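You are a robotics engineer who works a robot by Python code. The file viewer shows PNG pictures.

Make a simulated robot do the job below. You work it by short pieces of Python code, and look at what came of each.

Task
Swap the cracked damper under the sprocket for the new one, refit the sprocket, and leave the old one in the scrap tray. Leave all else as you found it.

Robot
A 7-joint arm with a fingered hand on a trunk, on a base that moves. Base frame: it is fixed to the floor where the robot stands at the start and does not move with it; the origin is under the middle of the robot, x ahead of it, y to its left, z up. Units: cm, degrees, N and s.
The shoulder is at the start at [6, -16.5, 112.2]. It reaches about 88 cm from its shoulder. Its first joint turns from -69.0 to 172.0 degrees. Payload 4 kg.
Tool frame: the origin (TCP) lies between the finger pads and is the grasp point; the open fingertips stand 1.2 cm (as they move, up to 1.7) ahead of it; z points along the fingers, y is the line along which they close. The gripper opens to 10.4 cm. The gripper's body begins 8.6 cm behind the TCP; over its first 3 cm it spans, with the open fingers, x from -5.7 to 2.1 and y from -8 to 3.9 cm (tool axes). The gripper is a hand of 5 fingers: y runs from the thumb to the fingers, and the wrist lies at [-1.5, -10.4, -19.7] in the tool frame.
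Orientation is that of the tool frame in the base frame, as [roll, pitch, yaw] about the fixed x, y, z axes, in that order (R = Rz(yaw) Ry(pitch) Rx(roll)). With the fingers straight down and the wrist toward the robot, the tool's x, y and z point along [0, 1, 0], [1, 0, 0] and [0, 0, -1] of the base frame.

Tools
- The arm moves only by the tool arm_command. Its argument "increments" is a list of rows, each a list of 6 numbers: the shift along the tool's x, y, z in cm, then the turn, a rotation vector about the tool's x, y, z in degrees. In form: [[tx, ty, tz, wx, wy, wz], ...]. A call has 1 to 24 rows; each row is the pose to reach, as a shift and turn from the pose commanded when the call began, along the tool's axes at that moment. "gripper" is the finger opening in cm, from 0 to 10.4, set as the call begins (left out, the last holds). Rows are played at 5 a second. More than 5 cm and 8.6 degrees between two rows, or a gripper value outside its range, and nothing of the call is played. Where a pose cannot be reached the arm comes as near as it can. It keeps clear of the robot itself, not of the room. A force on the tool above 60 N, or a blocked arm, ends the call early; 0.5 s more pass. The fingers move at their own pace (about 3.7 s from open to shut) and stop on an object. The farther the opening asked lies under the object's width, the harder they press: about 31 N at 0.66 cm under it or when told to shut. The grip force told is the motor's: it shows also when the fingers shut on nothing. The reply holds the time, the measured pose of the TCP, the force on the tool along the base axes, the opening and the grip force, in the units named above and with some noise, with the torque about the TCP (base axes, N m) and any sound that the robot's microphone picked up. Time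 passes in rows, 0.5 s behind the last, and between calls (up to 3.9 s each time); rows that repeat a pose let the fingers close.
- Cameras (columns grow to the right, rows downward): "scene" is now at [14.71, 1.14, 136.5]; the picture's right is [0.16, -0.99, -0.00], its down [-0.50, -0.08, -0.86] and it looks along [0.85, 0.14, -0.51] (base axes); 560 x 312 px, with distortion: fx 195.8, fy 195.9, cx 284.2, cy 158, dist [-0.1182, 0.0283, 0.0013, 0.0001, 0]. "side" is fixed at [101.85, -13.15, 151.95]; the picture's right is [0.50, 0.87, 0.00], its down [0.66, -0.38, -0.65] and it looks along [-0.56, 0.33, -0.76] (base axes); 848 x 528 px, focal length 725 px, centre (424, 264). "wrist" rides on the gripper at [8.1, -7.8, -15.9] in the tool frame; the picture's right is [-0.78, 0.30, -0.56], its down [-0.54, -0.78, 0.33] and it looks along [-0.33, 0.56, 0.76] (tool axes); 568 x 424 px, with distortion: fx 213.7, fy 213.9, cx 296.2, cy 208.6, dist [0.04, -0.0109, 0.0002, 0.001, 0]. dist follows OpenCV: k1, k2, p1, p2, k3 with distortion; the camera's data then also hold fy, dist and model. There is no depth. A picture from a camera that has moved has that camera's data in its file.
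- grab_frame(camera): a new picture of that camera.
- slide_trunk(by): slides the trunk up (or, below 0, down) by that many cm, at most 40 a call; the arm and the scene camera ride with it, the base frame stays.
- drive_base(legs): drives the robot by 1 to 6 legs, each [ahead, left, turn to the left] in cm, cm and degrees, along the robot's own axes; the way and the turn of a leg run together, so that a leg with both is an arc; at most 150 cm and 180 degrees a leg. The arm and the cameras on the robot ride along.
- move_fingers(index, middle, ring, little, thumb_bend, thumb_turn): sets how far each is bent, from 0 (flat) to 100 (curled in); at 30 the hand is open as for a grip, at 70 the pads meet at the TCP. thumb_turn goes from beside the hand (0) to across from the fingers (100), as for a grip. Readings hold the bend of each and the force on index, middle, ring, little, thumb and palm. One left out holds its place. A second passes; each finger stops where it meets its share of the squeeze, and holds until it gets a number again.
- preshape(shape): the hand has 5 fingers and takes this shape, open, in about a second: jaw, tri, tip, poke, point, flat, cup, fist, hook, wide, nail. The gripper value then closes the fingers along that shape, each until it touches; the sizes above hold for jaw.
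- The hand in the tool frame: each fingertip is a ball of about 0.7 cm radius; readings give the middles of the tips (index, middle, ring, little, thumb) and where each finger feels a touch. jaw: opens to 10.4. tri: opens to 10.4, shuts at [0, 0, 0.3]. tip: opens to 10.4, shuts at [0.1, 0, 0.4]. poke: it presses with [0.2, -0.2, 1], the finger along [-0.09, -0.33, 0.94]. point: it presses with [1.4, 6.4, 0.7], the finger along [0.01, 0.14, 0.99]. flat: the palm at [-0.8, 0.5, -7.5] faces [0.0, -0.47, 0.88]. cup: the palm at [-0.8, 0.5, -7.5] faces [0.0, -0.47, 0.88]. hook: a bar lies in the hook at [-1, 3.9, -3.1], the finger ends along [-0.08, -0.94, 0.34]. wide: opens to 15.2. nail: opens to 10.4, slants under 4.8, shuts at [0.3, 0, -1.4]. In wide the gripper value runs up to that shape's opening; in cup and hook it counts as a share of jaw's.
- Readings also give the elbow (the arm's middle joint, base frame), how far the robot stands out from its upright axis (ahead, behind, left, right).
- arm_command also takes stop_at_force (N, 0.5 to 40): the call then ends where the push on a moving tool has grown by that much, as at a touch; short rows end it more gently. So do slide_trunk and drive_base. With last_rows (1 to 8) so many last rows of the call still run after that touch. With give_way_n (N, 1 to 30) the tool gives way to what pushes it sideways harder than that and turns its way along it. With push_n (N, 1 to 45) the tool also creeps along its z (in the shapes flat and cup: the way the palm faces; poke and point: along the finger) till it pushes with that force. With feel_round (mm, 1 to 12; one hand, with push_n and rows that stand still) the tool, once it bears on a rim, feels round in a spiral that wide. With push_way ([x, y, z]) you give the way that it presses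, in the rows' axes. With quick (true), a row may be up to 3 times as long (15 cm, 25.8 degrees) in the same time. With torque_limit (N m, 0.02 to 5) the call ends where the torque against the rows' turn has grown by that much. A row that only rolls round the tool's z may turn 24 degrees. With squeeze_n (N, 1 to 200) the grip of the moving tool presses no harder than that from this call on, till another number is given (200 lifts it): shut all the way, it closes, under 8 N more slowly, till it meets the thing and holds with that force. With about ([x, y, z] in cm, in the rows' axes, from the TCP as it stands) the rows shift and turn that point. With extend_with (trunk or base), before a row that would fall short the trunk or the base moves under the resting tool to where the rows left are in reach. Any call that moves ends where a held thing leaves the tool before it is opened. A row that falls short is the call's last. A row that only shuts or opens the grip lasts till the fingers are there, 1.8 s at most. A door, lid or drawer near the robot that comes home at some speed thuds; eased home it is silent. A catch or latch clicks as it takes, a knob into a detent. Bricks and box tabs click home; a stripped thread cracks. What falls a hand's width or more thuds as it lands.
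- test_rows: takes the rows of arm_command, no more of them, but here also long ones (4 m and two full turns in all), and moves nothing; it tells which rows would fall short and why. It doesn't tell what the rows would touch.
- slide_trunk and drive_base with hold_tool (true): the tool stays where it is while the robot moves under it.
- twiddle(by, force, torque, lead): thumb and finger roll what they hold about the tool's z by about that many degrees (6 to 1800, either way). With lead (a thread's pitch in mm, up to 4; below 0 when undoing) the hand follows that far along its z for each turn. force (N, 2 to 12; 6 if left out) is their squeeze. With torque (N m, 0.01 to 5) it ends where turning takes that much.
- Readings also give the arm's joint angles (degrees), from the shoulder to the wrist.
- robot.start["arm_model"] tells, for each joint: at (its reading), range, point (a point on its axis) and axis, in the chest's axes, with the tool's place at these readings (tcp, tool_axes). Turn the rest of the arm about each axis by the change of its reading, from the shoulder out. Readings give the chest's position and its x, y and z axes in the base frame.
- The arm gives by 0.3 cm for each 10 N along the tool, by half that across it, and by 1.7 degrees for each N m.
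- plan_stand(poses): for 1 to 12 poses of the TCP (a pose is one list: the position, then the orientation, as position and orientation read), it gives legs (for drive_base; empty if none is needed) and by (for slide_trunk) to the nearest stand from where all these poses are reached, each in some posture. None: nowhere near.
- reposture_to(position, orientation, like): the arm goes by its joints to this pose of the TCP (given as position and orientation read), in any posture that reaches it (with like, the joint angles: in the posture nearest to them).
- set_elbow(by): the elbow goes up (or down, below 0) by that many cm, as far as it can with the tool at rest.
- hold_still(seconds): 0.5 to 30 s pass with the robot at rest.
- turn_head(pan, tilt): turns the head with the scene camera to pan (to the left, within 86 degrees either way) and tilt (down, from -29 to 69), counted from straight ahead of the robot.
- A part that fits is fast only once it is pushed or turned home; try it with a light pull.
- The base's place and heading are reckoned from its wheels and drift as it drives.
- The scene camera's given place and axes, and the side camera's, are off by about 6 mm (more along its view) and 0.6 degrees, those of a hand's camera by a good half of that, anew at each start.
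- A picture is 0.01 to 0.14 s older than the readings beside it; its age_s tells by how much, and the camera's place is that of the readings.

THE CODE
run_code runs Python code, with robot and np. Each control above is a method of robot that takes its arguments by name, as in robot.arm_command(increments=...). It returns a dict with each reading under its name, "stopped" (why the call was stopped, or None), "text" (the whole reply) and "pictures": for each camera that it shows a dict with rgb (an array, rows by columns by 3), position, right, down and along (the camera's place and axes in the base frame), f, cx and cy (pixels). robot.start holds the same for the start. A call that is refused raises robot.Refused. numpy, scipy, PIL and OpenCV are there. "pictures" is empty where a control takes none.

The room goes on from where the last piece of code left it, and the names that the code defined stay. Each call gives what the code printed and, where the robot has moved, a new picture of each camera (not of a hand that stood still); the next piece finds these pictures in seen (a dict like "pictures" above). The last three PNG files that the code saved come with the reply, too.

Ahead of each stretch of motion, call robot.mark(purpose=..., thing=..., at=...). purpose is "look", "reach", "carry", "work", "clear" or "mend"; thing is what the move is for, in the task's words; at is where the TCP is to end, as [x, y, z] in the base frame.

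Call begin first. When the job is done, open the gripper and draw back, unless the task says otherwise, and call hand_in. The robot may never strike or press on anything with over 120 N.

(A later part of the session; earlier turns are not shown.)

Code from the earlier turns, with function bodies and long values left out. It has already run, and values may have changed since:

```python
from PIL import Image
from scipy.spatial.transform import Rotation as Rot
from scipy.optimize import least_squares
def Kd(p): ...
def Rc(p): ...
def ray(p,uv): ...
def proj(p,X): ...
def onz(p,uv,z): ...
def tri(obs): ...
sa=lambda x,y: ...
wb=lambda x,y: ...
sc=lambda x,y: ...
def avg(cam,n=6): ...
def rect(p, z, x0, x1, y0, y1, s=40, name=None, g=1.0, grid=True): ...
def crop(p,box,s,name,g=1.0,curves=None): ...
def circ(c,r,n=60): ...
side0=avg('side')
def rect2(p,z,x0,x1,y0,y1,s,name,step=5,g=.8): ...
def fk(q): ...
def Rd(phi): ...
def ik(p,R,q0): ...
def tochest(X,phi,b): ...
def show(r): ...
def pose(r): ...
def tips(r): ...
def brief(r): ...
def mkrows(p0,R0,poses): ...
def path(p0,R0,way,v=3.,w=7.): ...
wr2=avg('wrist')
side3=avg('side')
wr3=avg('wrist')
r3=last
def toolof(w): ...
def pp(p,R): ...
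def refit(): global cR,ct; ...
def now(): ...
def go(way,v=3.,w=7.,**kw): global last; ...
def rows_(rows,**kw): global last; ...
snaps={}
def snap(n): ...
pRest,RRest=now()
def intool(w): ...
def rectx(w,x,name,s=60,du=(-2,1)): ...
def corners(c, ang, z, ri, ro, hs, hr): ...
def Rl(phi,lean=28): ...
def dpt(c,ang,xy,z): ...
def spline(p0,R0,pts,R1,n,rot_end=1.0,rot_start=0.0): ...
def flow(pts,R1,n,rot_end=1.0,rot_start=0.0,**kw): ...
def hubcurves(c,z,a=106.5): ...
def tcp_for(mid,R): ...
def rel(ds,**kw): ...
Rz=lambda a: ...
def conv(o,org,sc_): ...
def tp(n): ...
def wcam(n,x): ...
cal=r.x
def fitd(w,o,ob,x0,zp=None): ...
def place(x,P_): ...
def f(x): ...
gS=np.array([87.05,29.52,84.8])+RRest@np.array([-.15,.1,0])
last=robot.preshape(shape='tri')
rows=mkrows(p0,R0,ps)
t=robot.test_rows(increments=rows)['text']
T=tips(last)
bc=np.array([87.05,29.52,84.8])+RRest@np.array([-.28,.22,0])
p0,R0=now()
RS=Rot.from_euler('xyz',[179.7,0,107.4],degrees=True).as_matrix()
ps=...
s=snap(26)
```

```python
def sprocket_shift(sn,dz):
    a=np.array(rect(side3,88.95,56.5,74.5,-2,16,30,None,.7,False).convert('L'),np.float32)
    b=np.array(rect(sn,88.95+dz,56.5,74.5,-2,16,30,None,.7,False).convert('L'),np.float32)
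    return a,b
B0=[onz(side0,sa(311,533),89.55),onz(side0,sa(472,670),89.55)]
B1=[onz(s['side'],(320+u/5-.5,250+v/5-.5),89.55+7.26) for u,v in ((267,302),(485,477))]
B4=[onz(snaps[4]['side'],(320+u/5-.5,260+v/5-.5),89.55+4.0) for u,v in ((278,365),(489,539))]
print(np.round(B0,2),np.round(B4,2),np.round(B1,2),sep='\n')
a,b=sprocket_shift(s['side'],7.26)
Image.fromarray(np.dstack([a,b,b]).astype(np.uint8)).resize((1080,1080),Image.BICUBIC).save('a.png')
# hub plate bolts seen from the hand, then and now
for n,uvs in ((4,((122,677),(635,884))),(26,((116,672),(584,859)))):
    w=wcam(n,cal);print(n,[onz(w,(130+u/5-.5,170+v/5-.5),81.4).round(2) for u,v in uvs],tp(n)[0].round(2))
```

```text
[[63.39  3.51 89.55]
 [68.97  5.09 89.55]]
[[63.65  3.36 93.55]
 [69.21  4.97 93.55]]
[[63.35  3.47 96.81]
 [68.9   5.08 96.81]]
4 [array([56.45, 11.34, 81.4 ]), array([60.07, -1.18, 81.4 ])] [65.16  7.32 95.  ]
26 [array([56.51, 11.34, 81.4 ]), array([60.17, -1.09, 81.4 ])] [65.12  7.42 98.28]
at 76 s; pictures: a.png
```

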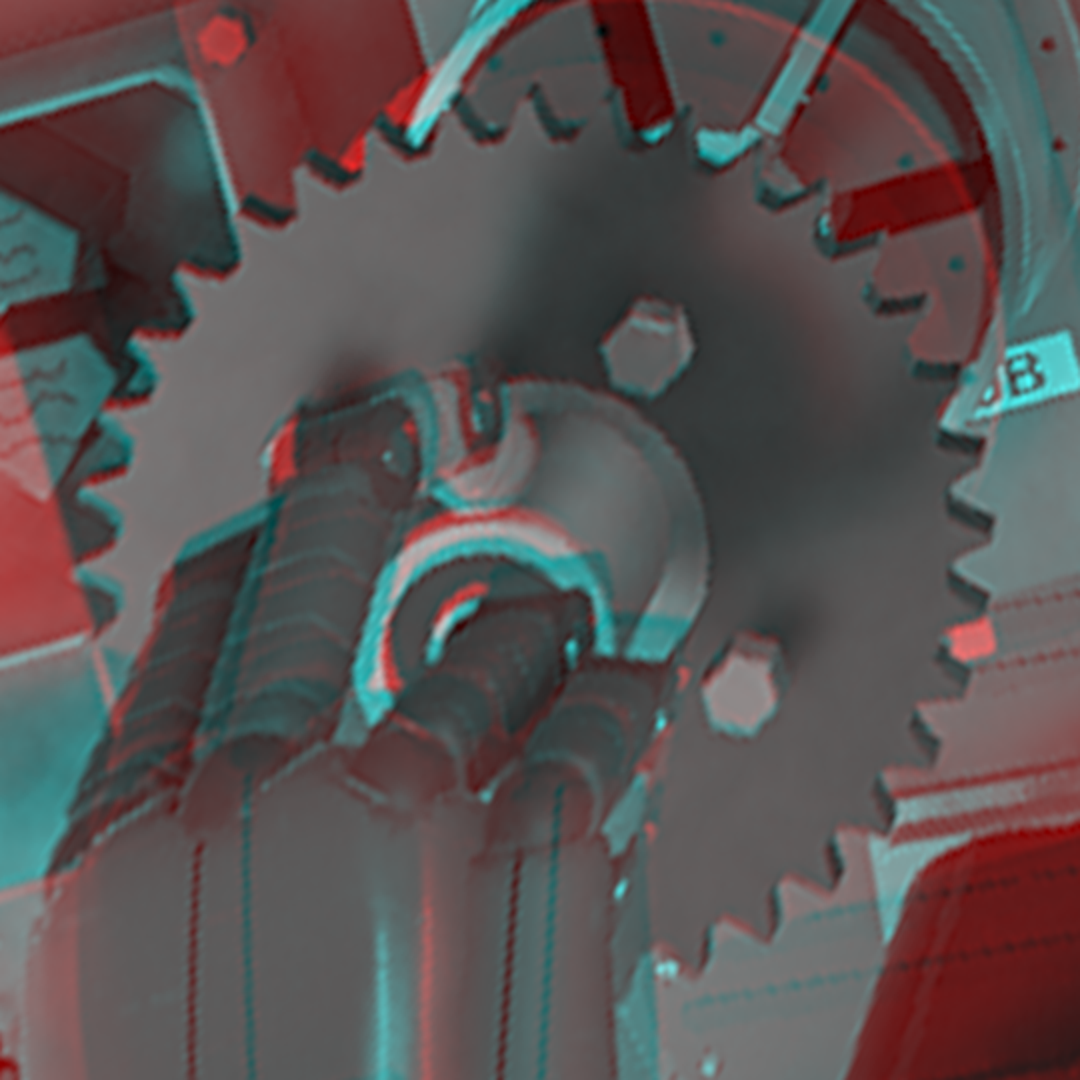

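```python
from scipy.ndimage import map_coordinates,gaussian_filter
snaps[3]=dict(wrist=wr3,side=side3,r=r3)
def gray(p):
    g=np.log(np.asarray(p['rgb'],float)+10);return np.dstack([gaussian_filter(g[...,i],1)-gaussian_filter(g[...,i],6) for i in (0,2)])
def samp(G,uv): return np.concatenate([map_coordinates(G[...,i],[uv[:,1],uv[:,0]],order=1) for i in range(2)])
def patch(w,c,rad,z):
    return np.array([onz(w,(c[0]+i,c[1]+j),z) for i in range(-rad,rad+1) for j in range(-rad,rad+1)])
w3=wcam(3,cal);G3=gray(w3)
PT=np.vstack([patch(w3,(160,305),8,81.35),patch(w3,(145,311),5,81),patch(w3,(187,319),8,81),patch(w3,(203,327),6,81),patch(w3,(246,350),5,81),patch(w3,(273,352),4,81.4),patch(w3,(190,180),6,84.3),patch(w3,(122,262),6,84.3),patch(w3,(52,93),6,84.3),patch(w3,(241,7),5,80.2),patch(w3,(272,408),7,80.2)])
ref=samp(G3,proj(w3,PT))
PS=np.vstack([patch(w3,(246,267),10,89.5),patch(w3,(272,212),7,89.5),patch(w3,(295,245),11,91.5),patch(w3,(262,187),6,88.9)])
refS=samp(G3,proj(w3,PS))
for n in (4,26):
    G=gray(snaps[n]['wrist'])
    def cam(x):
        w=wcam(n,cal);w['position']=w['position']+x[:3];M=Rot.from_rotvec(x[3:6],degrees=True).as_matrix()@Rc(w).T;w['right'],w['down'],w['along']=M.T;return w
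    r=least_squares(lambda x:np.r_[samp(G,proj(cam(x),PT))-ref,x[3:]*2],np.zeros(6),diff_step=None,x_scale=.1,jac='3-point',loss='soft_l1',f_scale=.05)
    w=cam(r.x);dz=tp(n)[0][2]-tp(3)[0][2]
    r2_=least_squares(lambda d:samp(G,proj(w,PS+d))-refS,[0,0,dz],jac='3-point',loss='soft_l1',f_scale=.05)
    print(n,r.x.round(2),r.fun.std().round(3),ref.std().round(3),'sprocket shift',r2_.x.round(2),'read dz',dz.round(2))
```

```text
4 [ 0.08  0.06 -0.19 -0.05  0.01  0.03] 0.052 0.247 sprocket shift [ 0.22 -0.08  3.7 ] read dz 4.01
26 [-0.02  0.06 -0.21 -0.1  -0.07  0.09] 0.069 0.247 sprocket shift [-0.    0.04  7.06] read dz 7.28
at 76 s; pictures: none, as the robot has not moved
```

```python
robot.mark(purpose='carry',thing='sprocket',at=[65.2,7.35,91])
zs=[.6,1.2,1.7,2.1,2.4,2.7,3,3.3,3.7,4.1,4.5,4.9,5.2,5.5,5.8,6.1,6.4,6.7,7,7.25,7.5,7.75,8]
rel([(.13,-.05,-z) for z in zs],stop_at_force=6)
s=snap(27)
crop(s['wrist'],(190,150,390,350),6,'a.png',.7)
crop(s['side'],(320,250,520,460),5,'b.png',.7)
```

```text
stopped : stopped in row 23: the force on the tool changed by as much as was asked; the commanded pose now lies on the row's line, as far along as the tool got | time : 81.1 | position : [65.38, 7.46, 90.93] | orientation : [180.0, 0.3, 107.3] | ft_force : [-0.9, 1.0, -5.9] | ft_torque : [-0.02, 0.03, -0.04] | finger_gap : 2.73 | finger_force : 31.2 | bend : [59.0, 57.0, 100.0, 100.0, 57.0, 100.0] | finger forces : [15.6, 15.7, 0.1, 0.0, 28.3, 0.0] | fingertips : [[0.89, 2.17, 0.4], [-0.95, 2.38, 0.41], [-2.5, -0.43, -6.51], [-3.61, -0.56, -7.03], [0.11, -2.42, 0.28]] | touch : [[0.71, 1.88, 0.4], [-0.77, 2.12, 0.36], None, None, [0.04, -1.87, 0.21]] | joint angles : [84.6, 60.6, -85.3, 126.8, 55.1, -73.4, 62.9] | joints allow a turn about the tool's z of : [110.0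, -220.0] | stopped in row 23 : the force on the tool changed by as much as was asked; the commanded pose now lies on the row's line, as far along as the tool got | 
[65.31  7.34 90.97] [179.94   0.32 107.39]
at 81 s; pictures: scene, wrist, side, a.png, b.png
```

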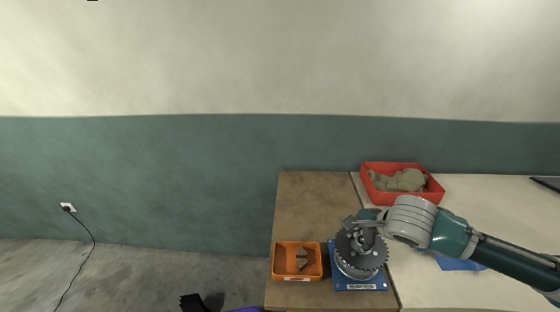

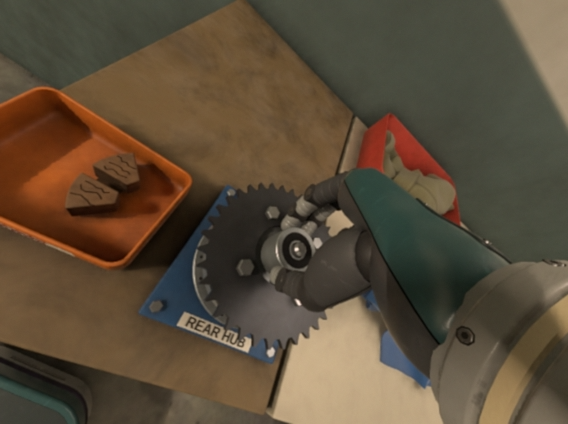

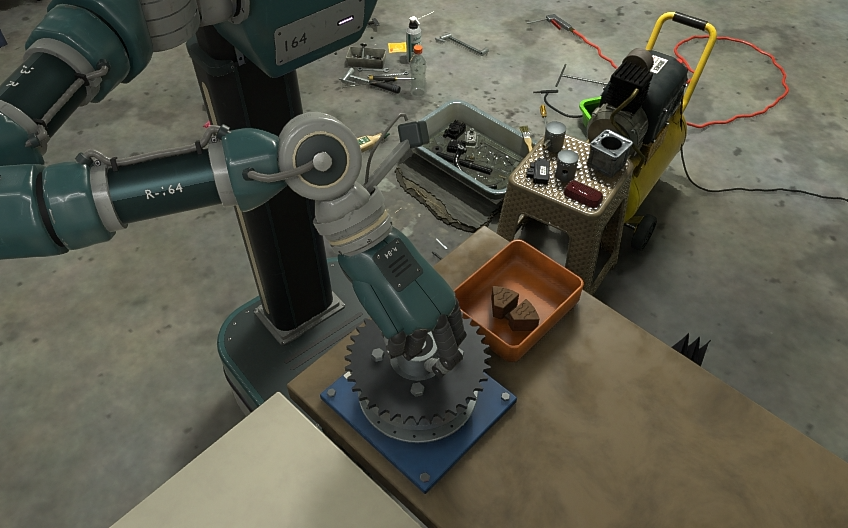

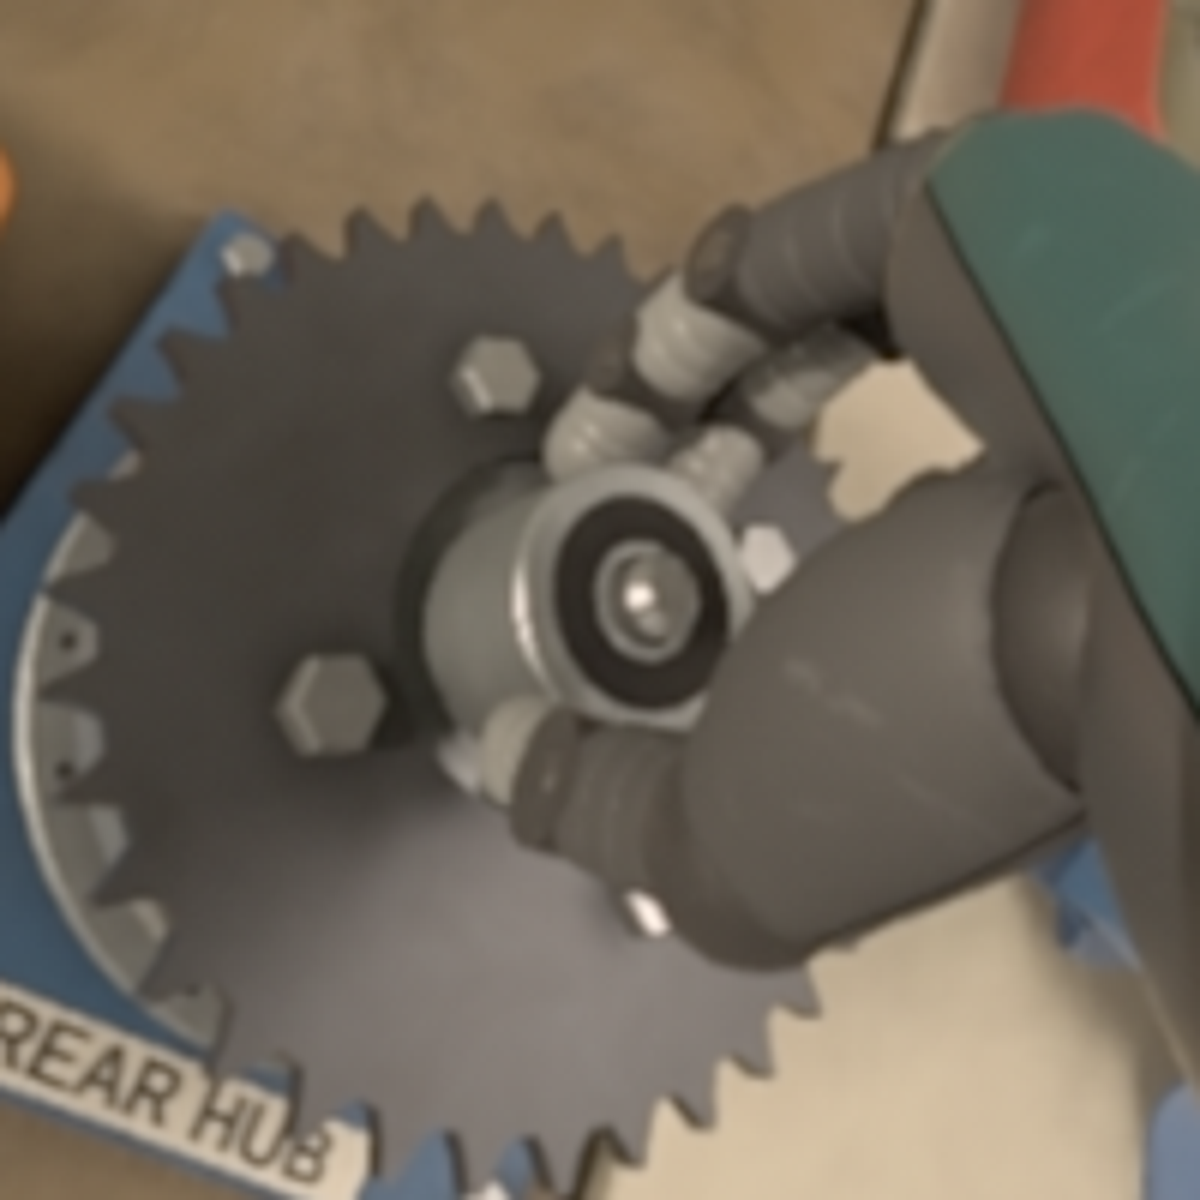

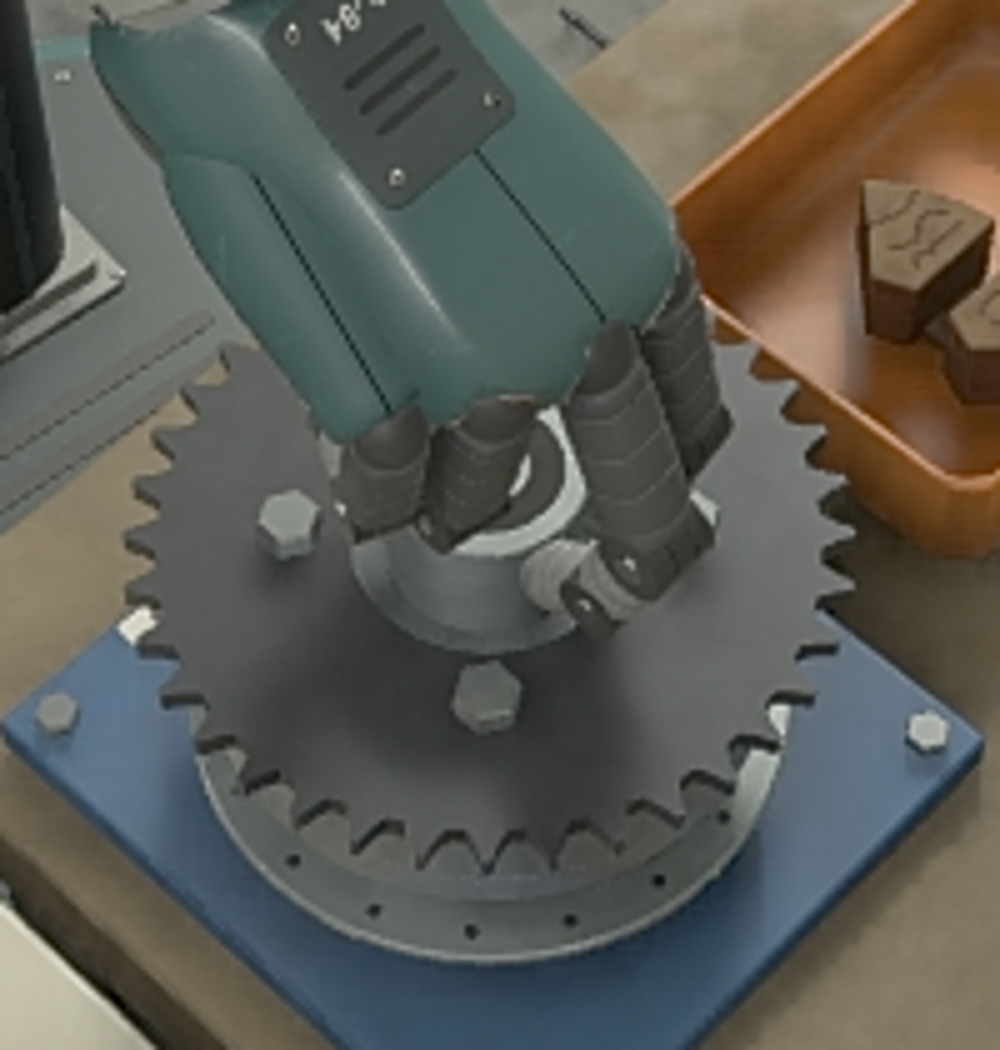

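```python
robot.mark(purpose='work',thing='sprocket',at=[65.3,7.35,90.6])
rel([(-.05,0,-z) for z in (.15,.3,.45,.55)])
robot.mark(purpose='clear',thing='sprocket',at=[55,-6,106])
rows_([[0]*6],gripper=6.4)
s=snap(28)
a,b=sprocket_shift(s['side'],0)
Image.fromarray(np.dstack([a,b,b]).astype(np.uint8)).resize((1080,1080),Image.BICUBIC).save('a.png')
p0,R0=now()
ps=spline(p0,R0,[p0+[0,0,5.5],p0+[-1.5,-3,11.5],(58,-10,105)],R0,11)
rows=mkrows(p0,R0,ps);print(robot.test_rows(increments=rows)['text'])
```

```text
stopped : None | time : 82.0 | position : [65.29, 7.37, 91.02] | orientation : [179.6, 0.2, 107.2] | ft_force : [1.7, 1.6, 3.6] | ft_torque : [0.0, 0.0, -0.01] | finger_gap : 2.74 | finger_force : 31.2 | bend : [58.0, 57.0, 100.0, 100.0, 57.0, 100.0] | finger forces : [16.6, 17.6, 0.0, 0.1, 28.4, 0.1] | fingertips : [[0.89, 2.17, 0.4], [-0.84, 2.53, 0.47], [-2.5, -0.43, -6.51], [-3.61, -0.56, -7.03], [0.09, -2.34, 0.29]] | touch : [[0.67, 1.84, 0.38], [-0.85, 2.08, 0.38], None, None, [-0.03, -1.97, 0.24]] | joint angles : [84.3, 60.8, -85.3, 127.1, 54.4, -73.1, 63.3] | joints allow a turn about the tool's z of : [110.0, -220.0] | 
stopped : None | time : 85.0 | position : [65.31, 7.37, 91.0] | orientation : [179.8, 0.3, 107.3] | ft_force : [-0.1, -0.2, -0.2] | mean force : [0.05, 0.34, -0.99] | ft_torque : [0.01, 0.01, 0.04] | finger_gap : 6.5 | finger_force : 0.1 | bend : [45.0, 45.0, 95.0, 97.0, 45.0, 99.0] | finger forces : [0.0, 0.0, 0.0, 0.0, 0.0, 0.1] | fingertips : [[0.94, 3.9, 0.36], [-0.95, 3.9, 0.5], [-2.47, -0.66, -5.6], [-3.59, -0.83, -6.36], [0.11, -3.95, 0.28]] | joint angles : [84.4, 60.8, -85.1, 127.0, 54.9, -73.3, 63.0] | joints allow a turn about the tool's z of : [110.0, -220.0] | 
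[65.31  7.3  90.93] [179.74   0.21 107.29]
every row is in reach
fingertips at the last pose, as now bent (base frame): [[61.3, -7.9, 104.0], [61.9, -9.6, 104.0], [57.9, -12.5, 110.0], [58.0, -13.6, 110.7], [54.0, -11.1, 104.0]]
at 85 s; pictures: scene, wrist, side, a.png
```

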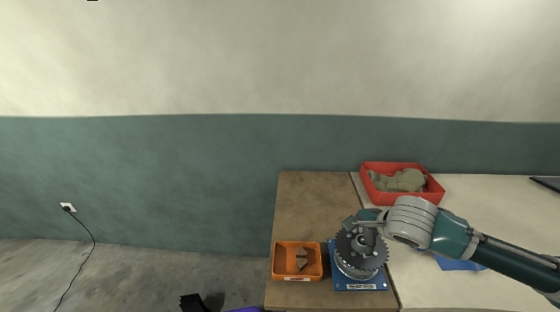

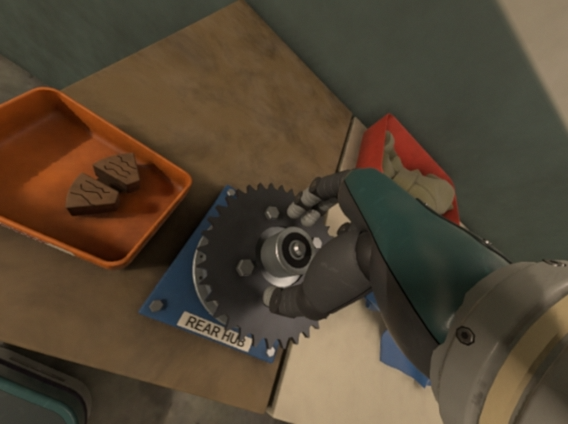

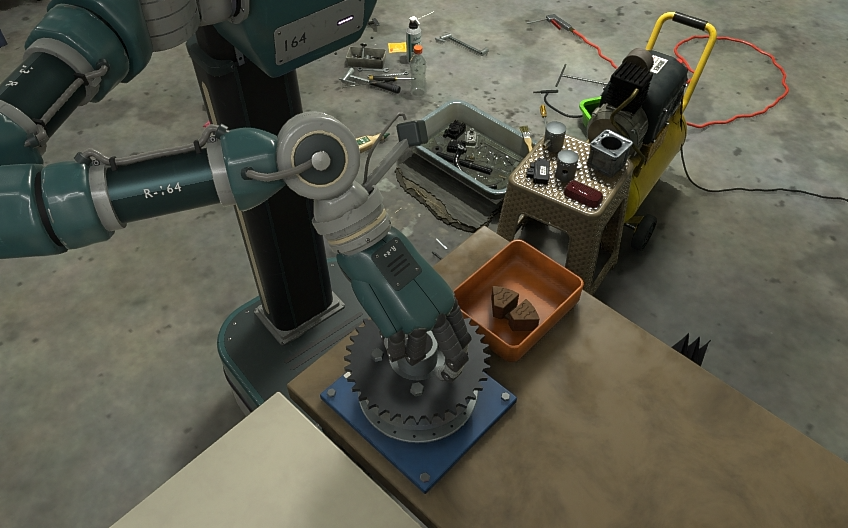

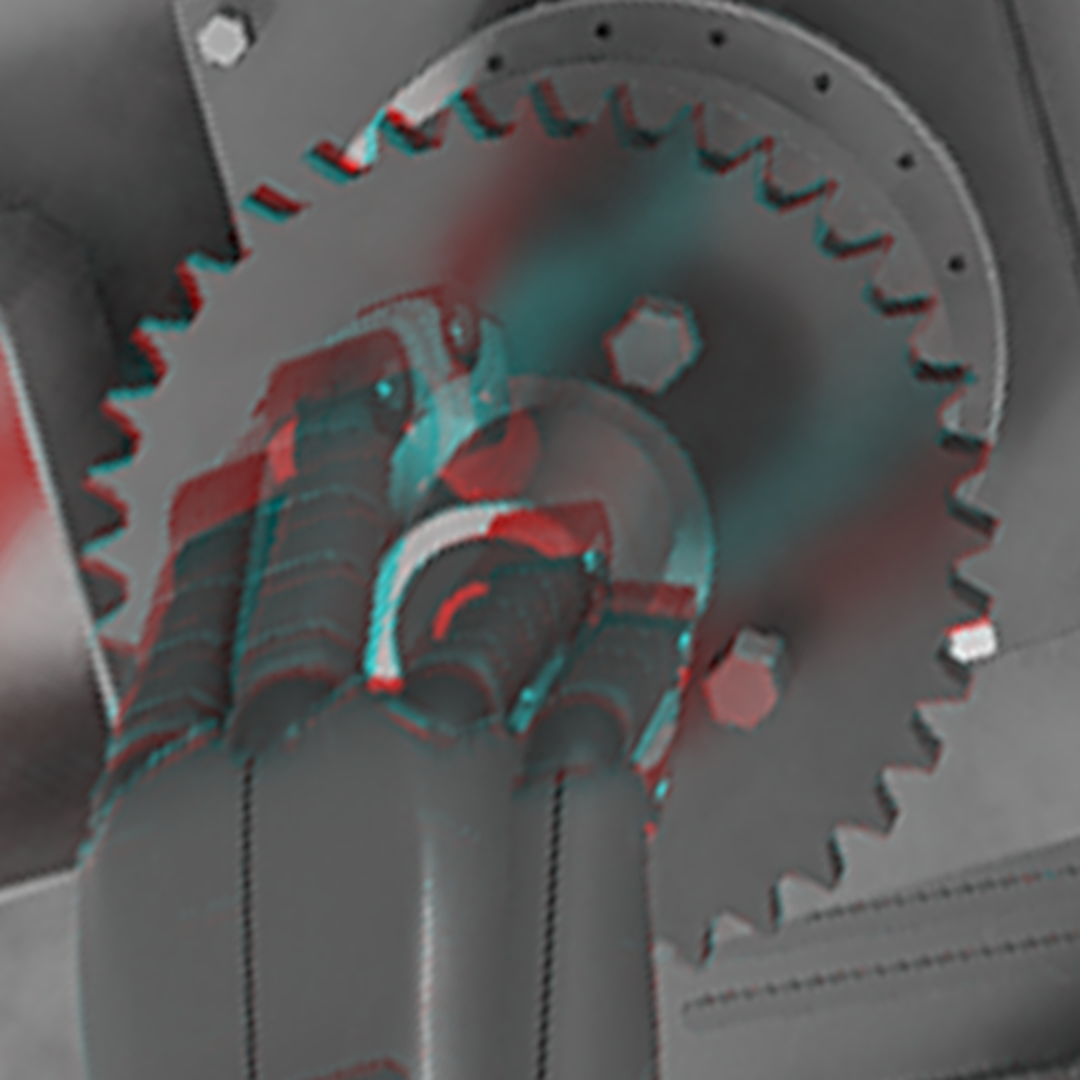

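```python
robot.mark(purpose='clear',thing='sprocket',at=[58,-10,105])
rows_(rows,gripper=10.4)
s=snap(29)
A=crop(side0,(310,230,600,500),3,None,.7);B=crop(s['side'],(310,230,600,500),3,None,.7)
I=Image.new('RGB',(A.width*2,A.height));I.paste(A,(0,0));I.paste(B,(A.width,0));I.save('a.png')
A=crop(side0,(385,315,450,385),10,None,.8);B=crop(s['side'],(385,315,450,385),10,None,.8)
I=Image.new('RGB',(A.width*2,A.height));I.paste(A,(0,0));I.paste(B,(A.width,0));I.save('b.png')
crop(s['scene'],(260,170,520,300),5,'c.png',.8)
```

```text
stopped : None | time : 87.8 | position : [57.99, -10.03, 104.38] | orientation : [179.8, 0.2, 107.3] | ft_force : [0.1, -0.1, -0.5] | ft_torque : [-0.01, -0.02, 0.0] | finger_gap : 9.83 | finger_force : 0.0 | bend : [31.0, 30.0, 95.0, 96.0, 33.0, 98.0] | finger forces : [0.0, 0.0, 0.1, 0.0, 0.1, 0.1] | fingertips : [[0.92, 5.72, 0.3], [-0.89, 5.93, 0.34], [-2.47, -0.66, -5.6], [-3.55, -0.8, -6.17], [0.01, -5.96, 0.2]] | joint angles : [95.5, 94.1, -67.7, 131.6, 88.9, -79.2, 31.5] | joints allow a turn about the tool's z of : [140.0, -200.0] | 
[ 57.88  -9.98 104.4 ] [179.69   0.23 107.29]
at 88 s; pictures: scene, wrist, side, a.png, b.png, c.png
```

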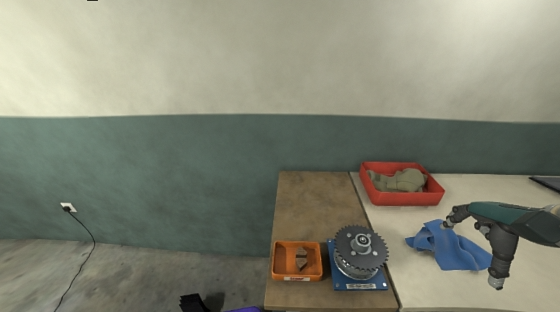

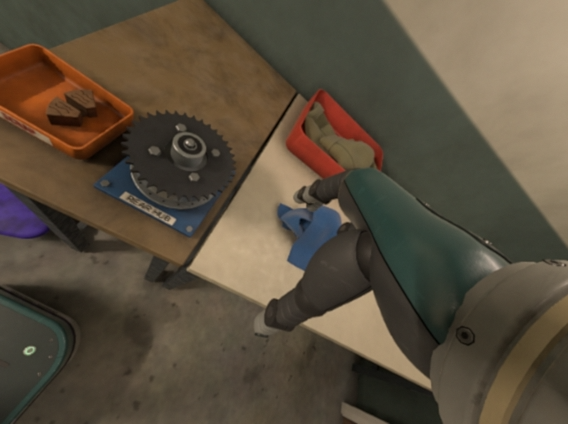

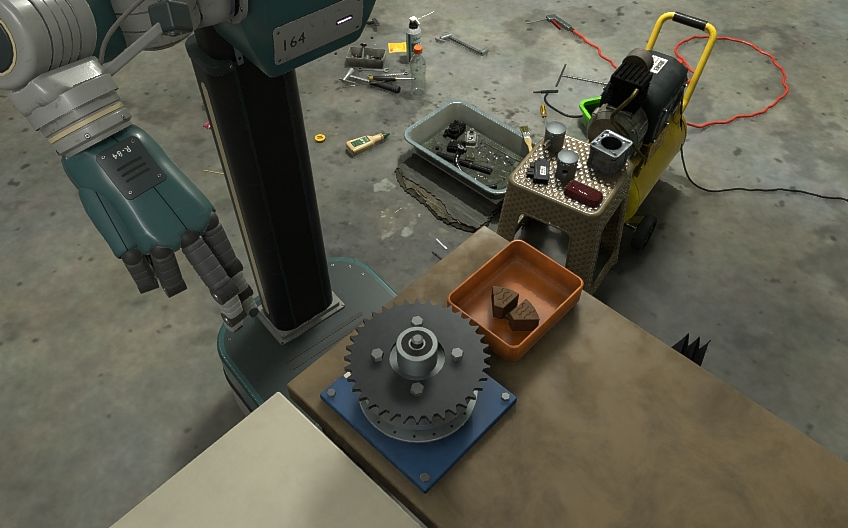

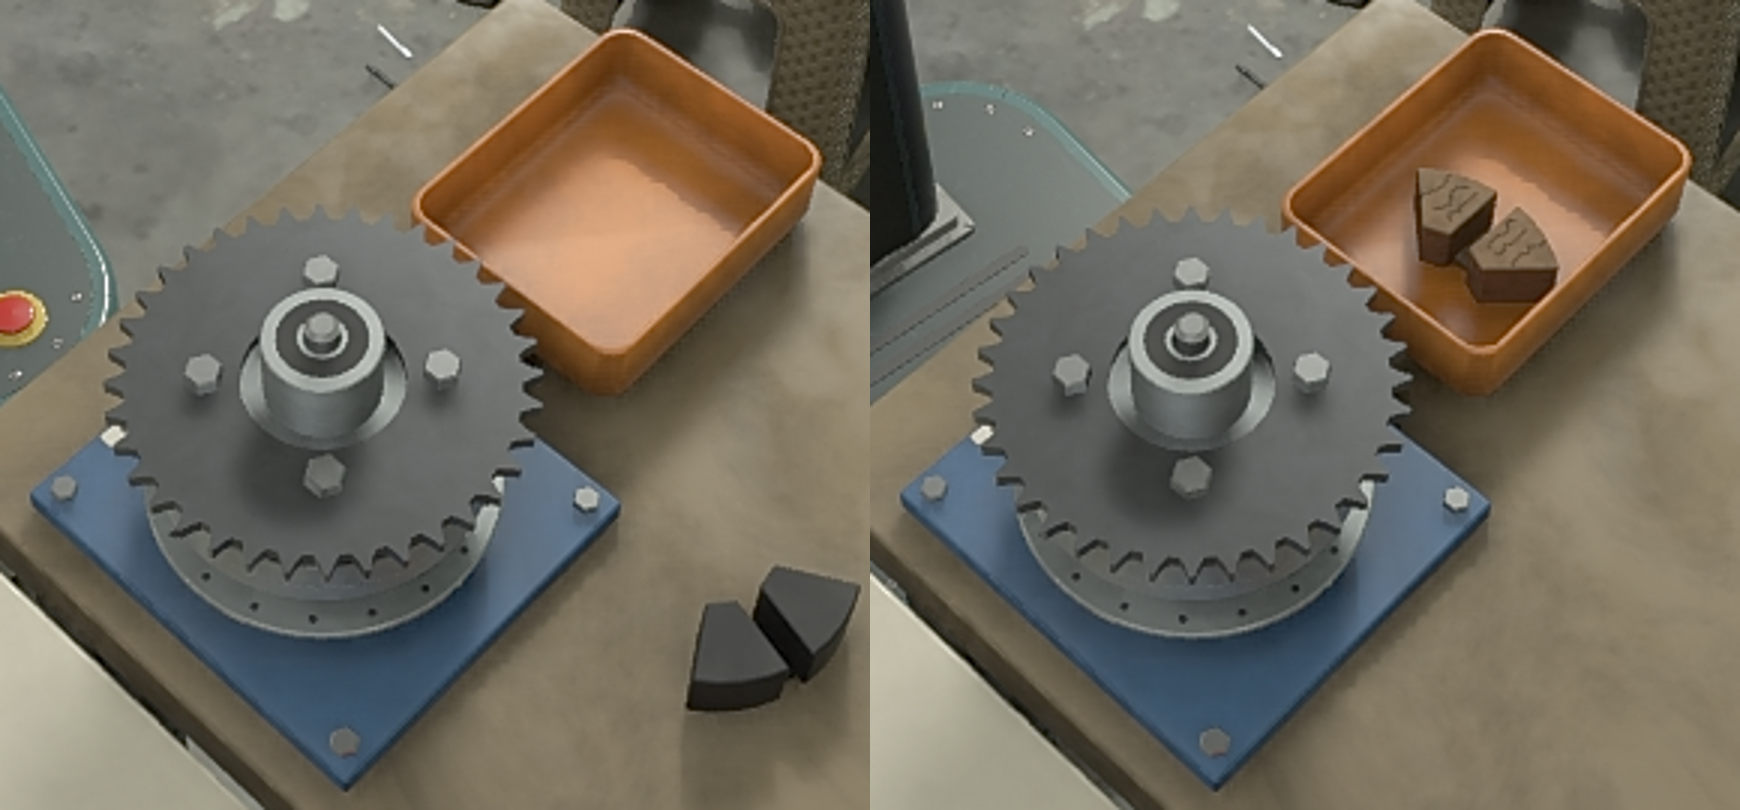

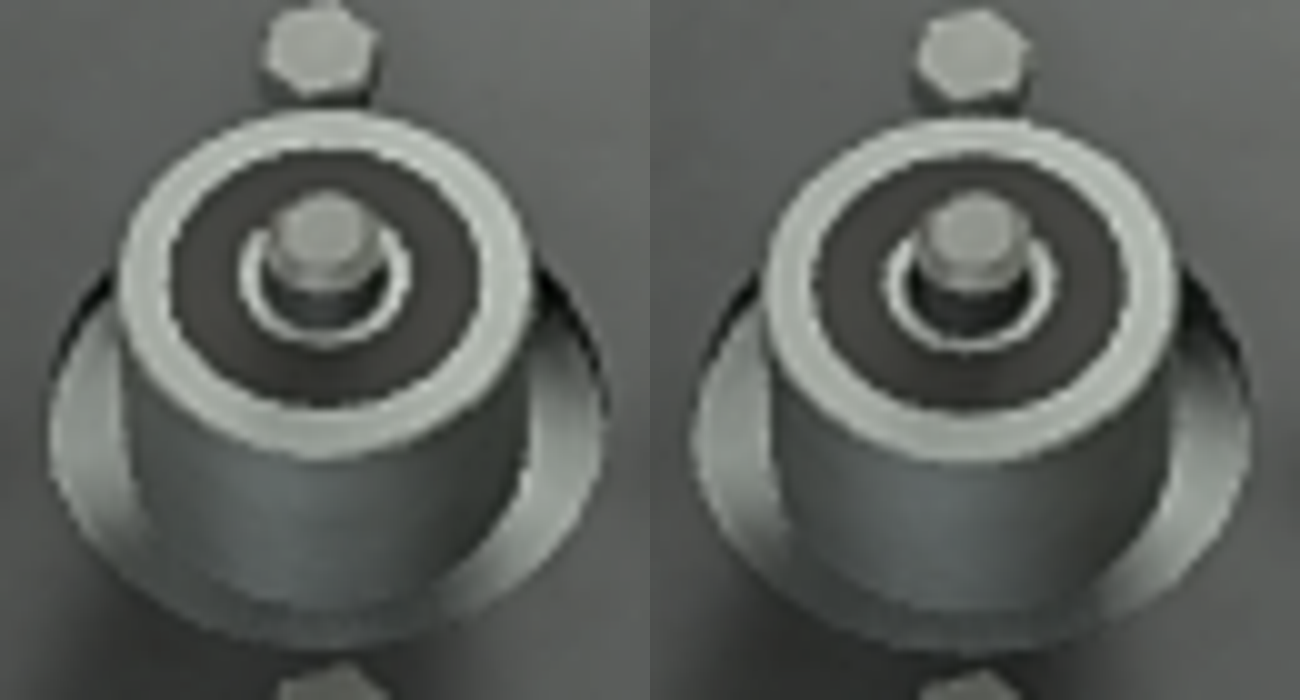

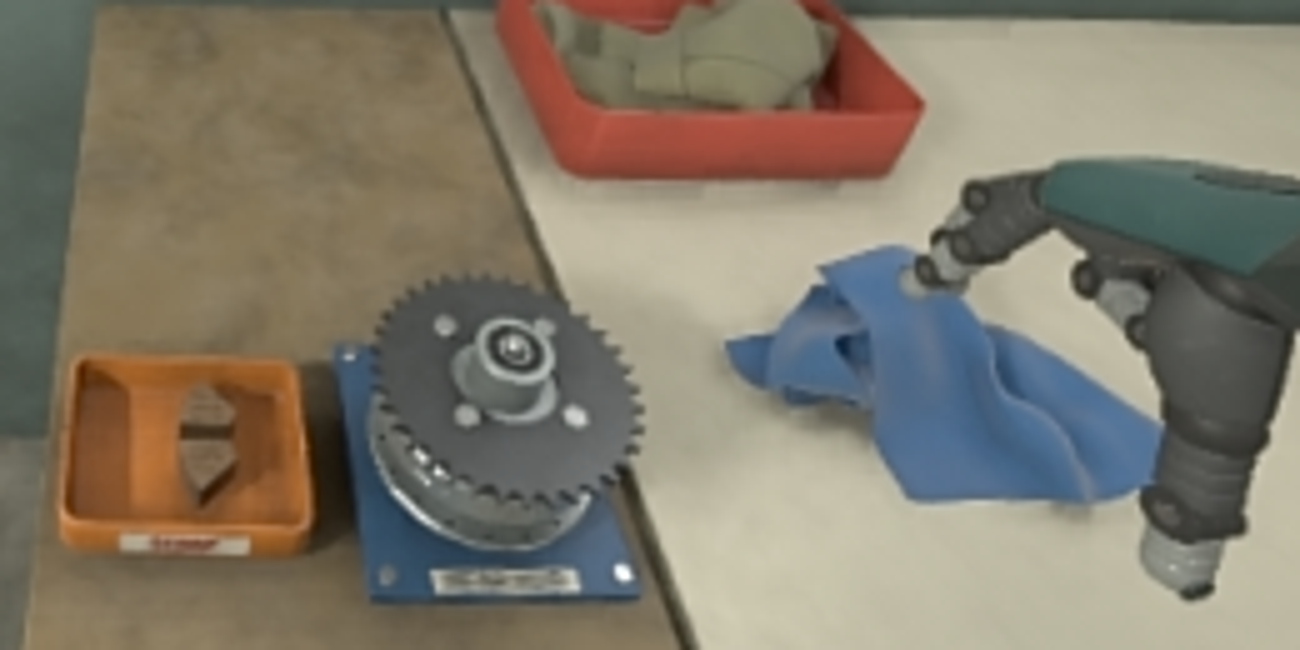

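Request:
hand_in()

```text
Handed in.
```

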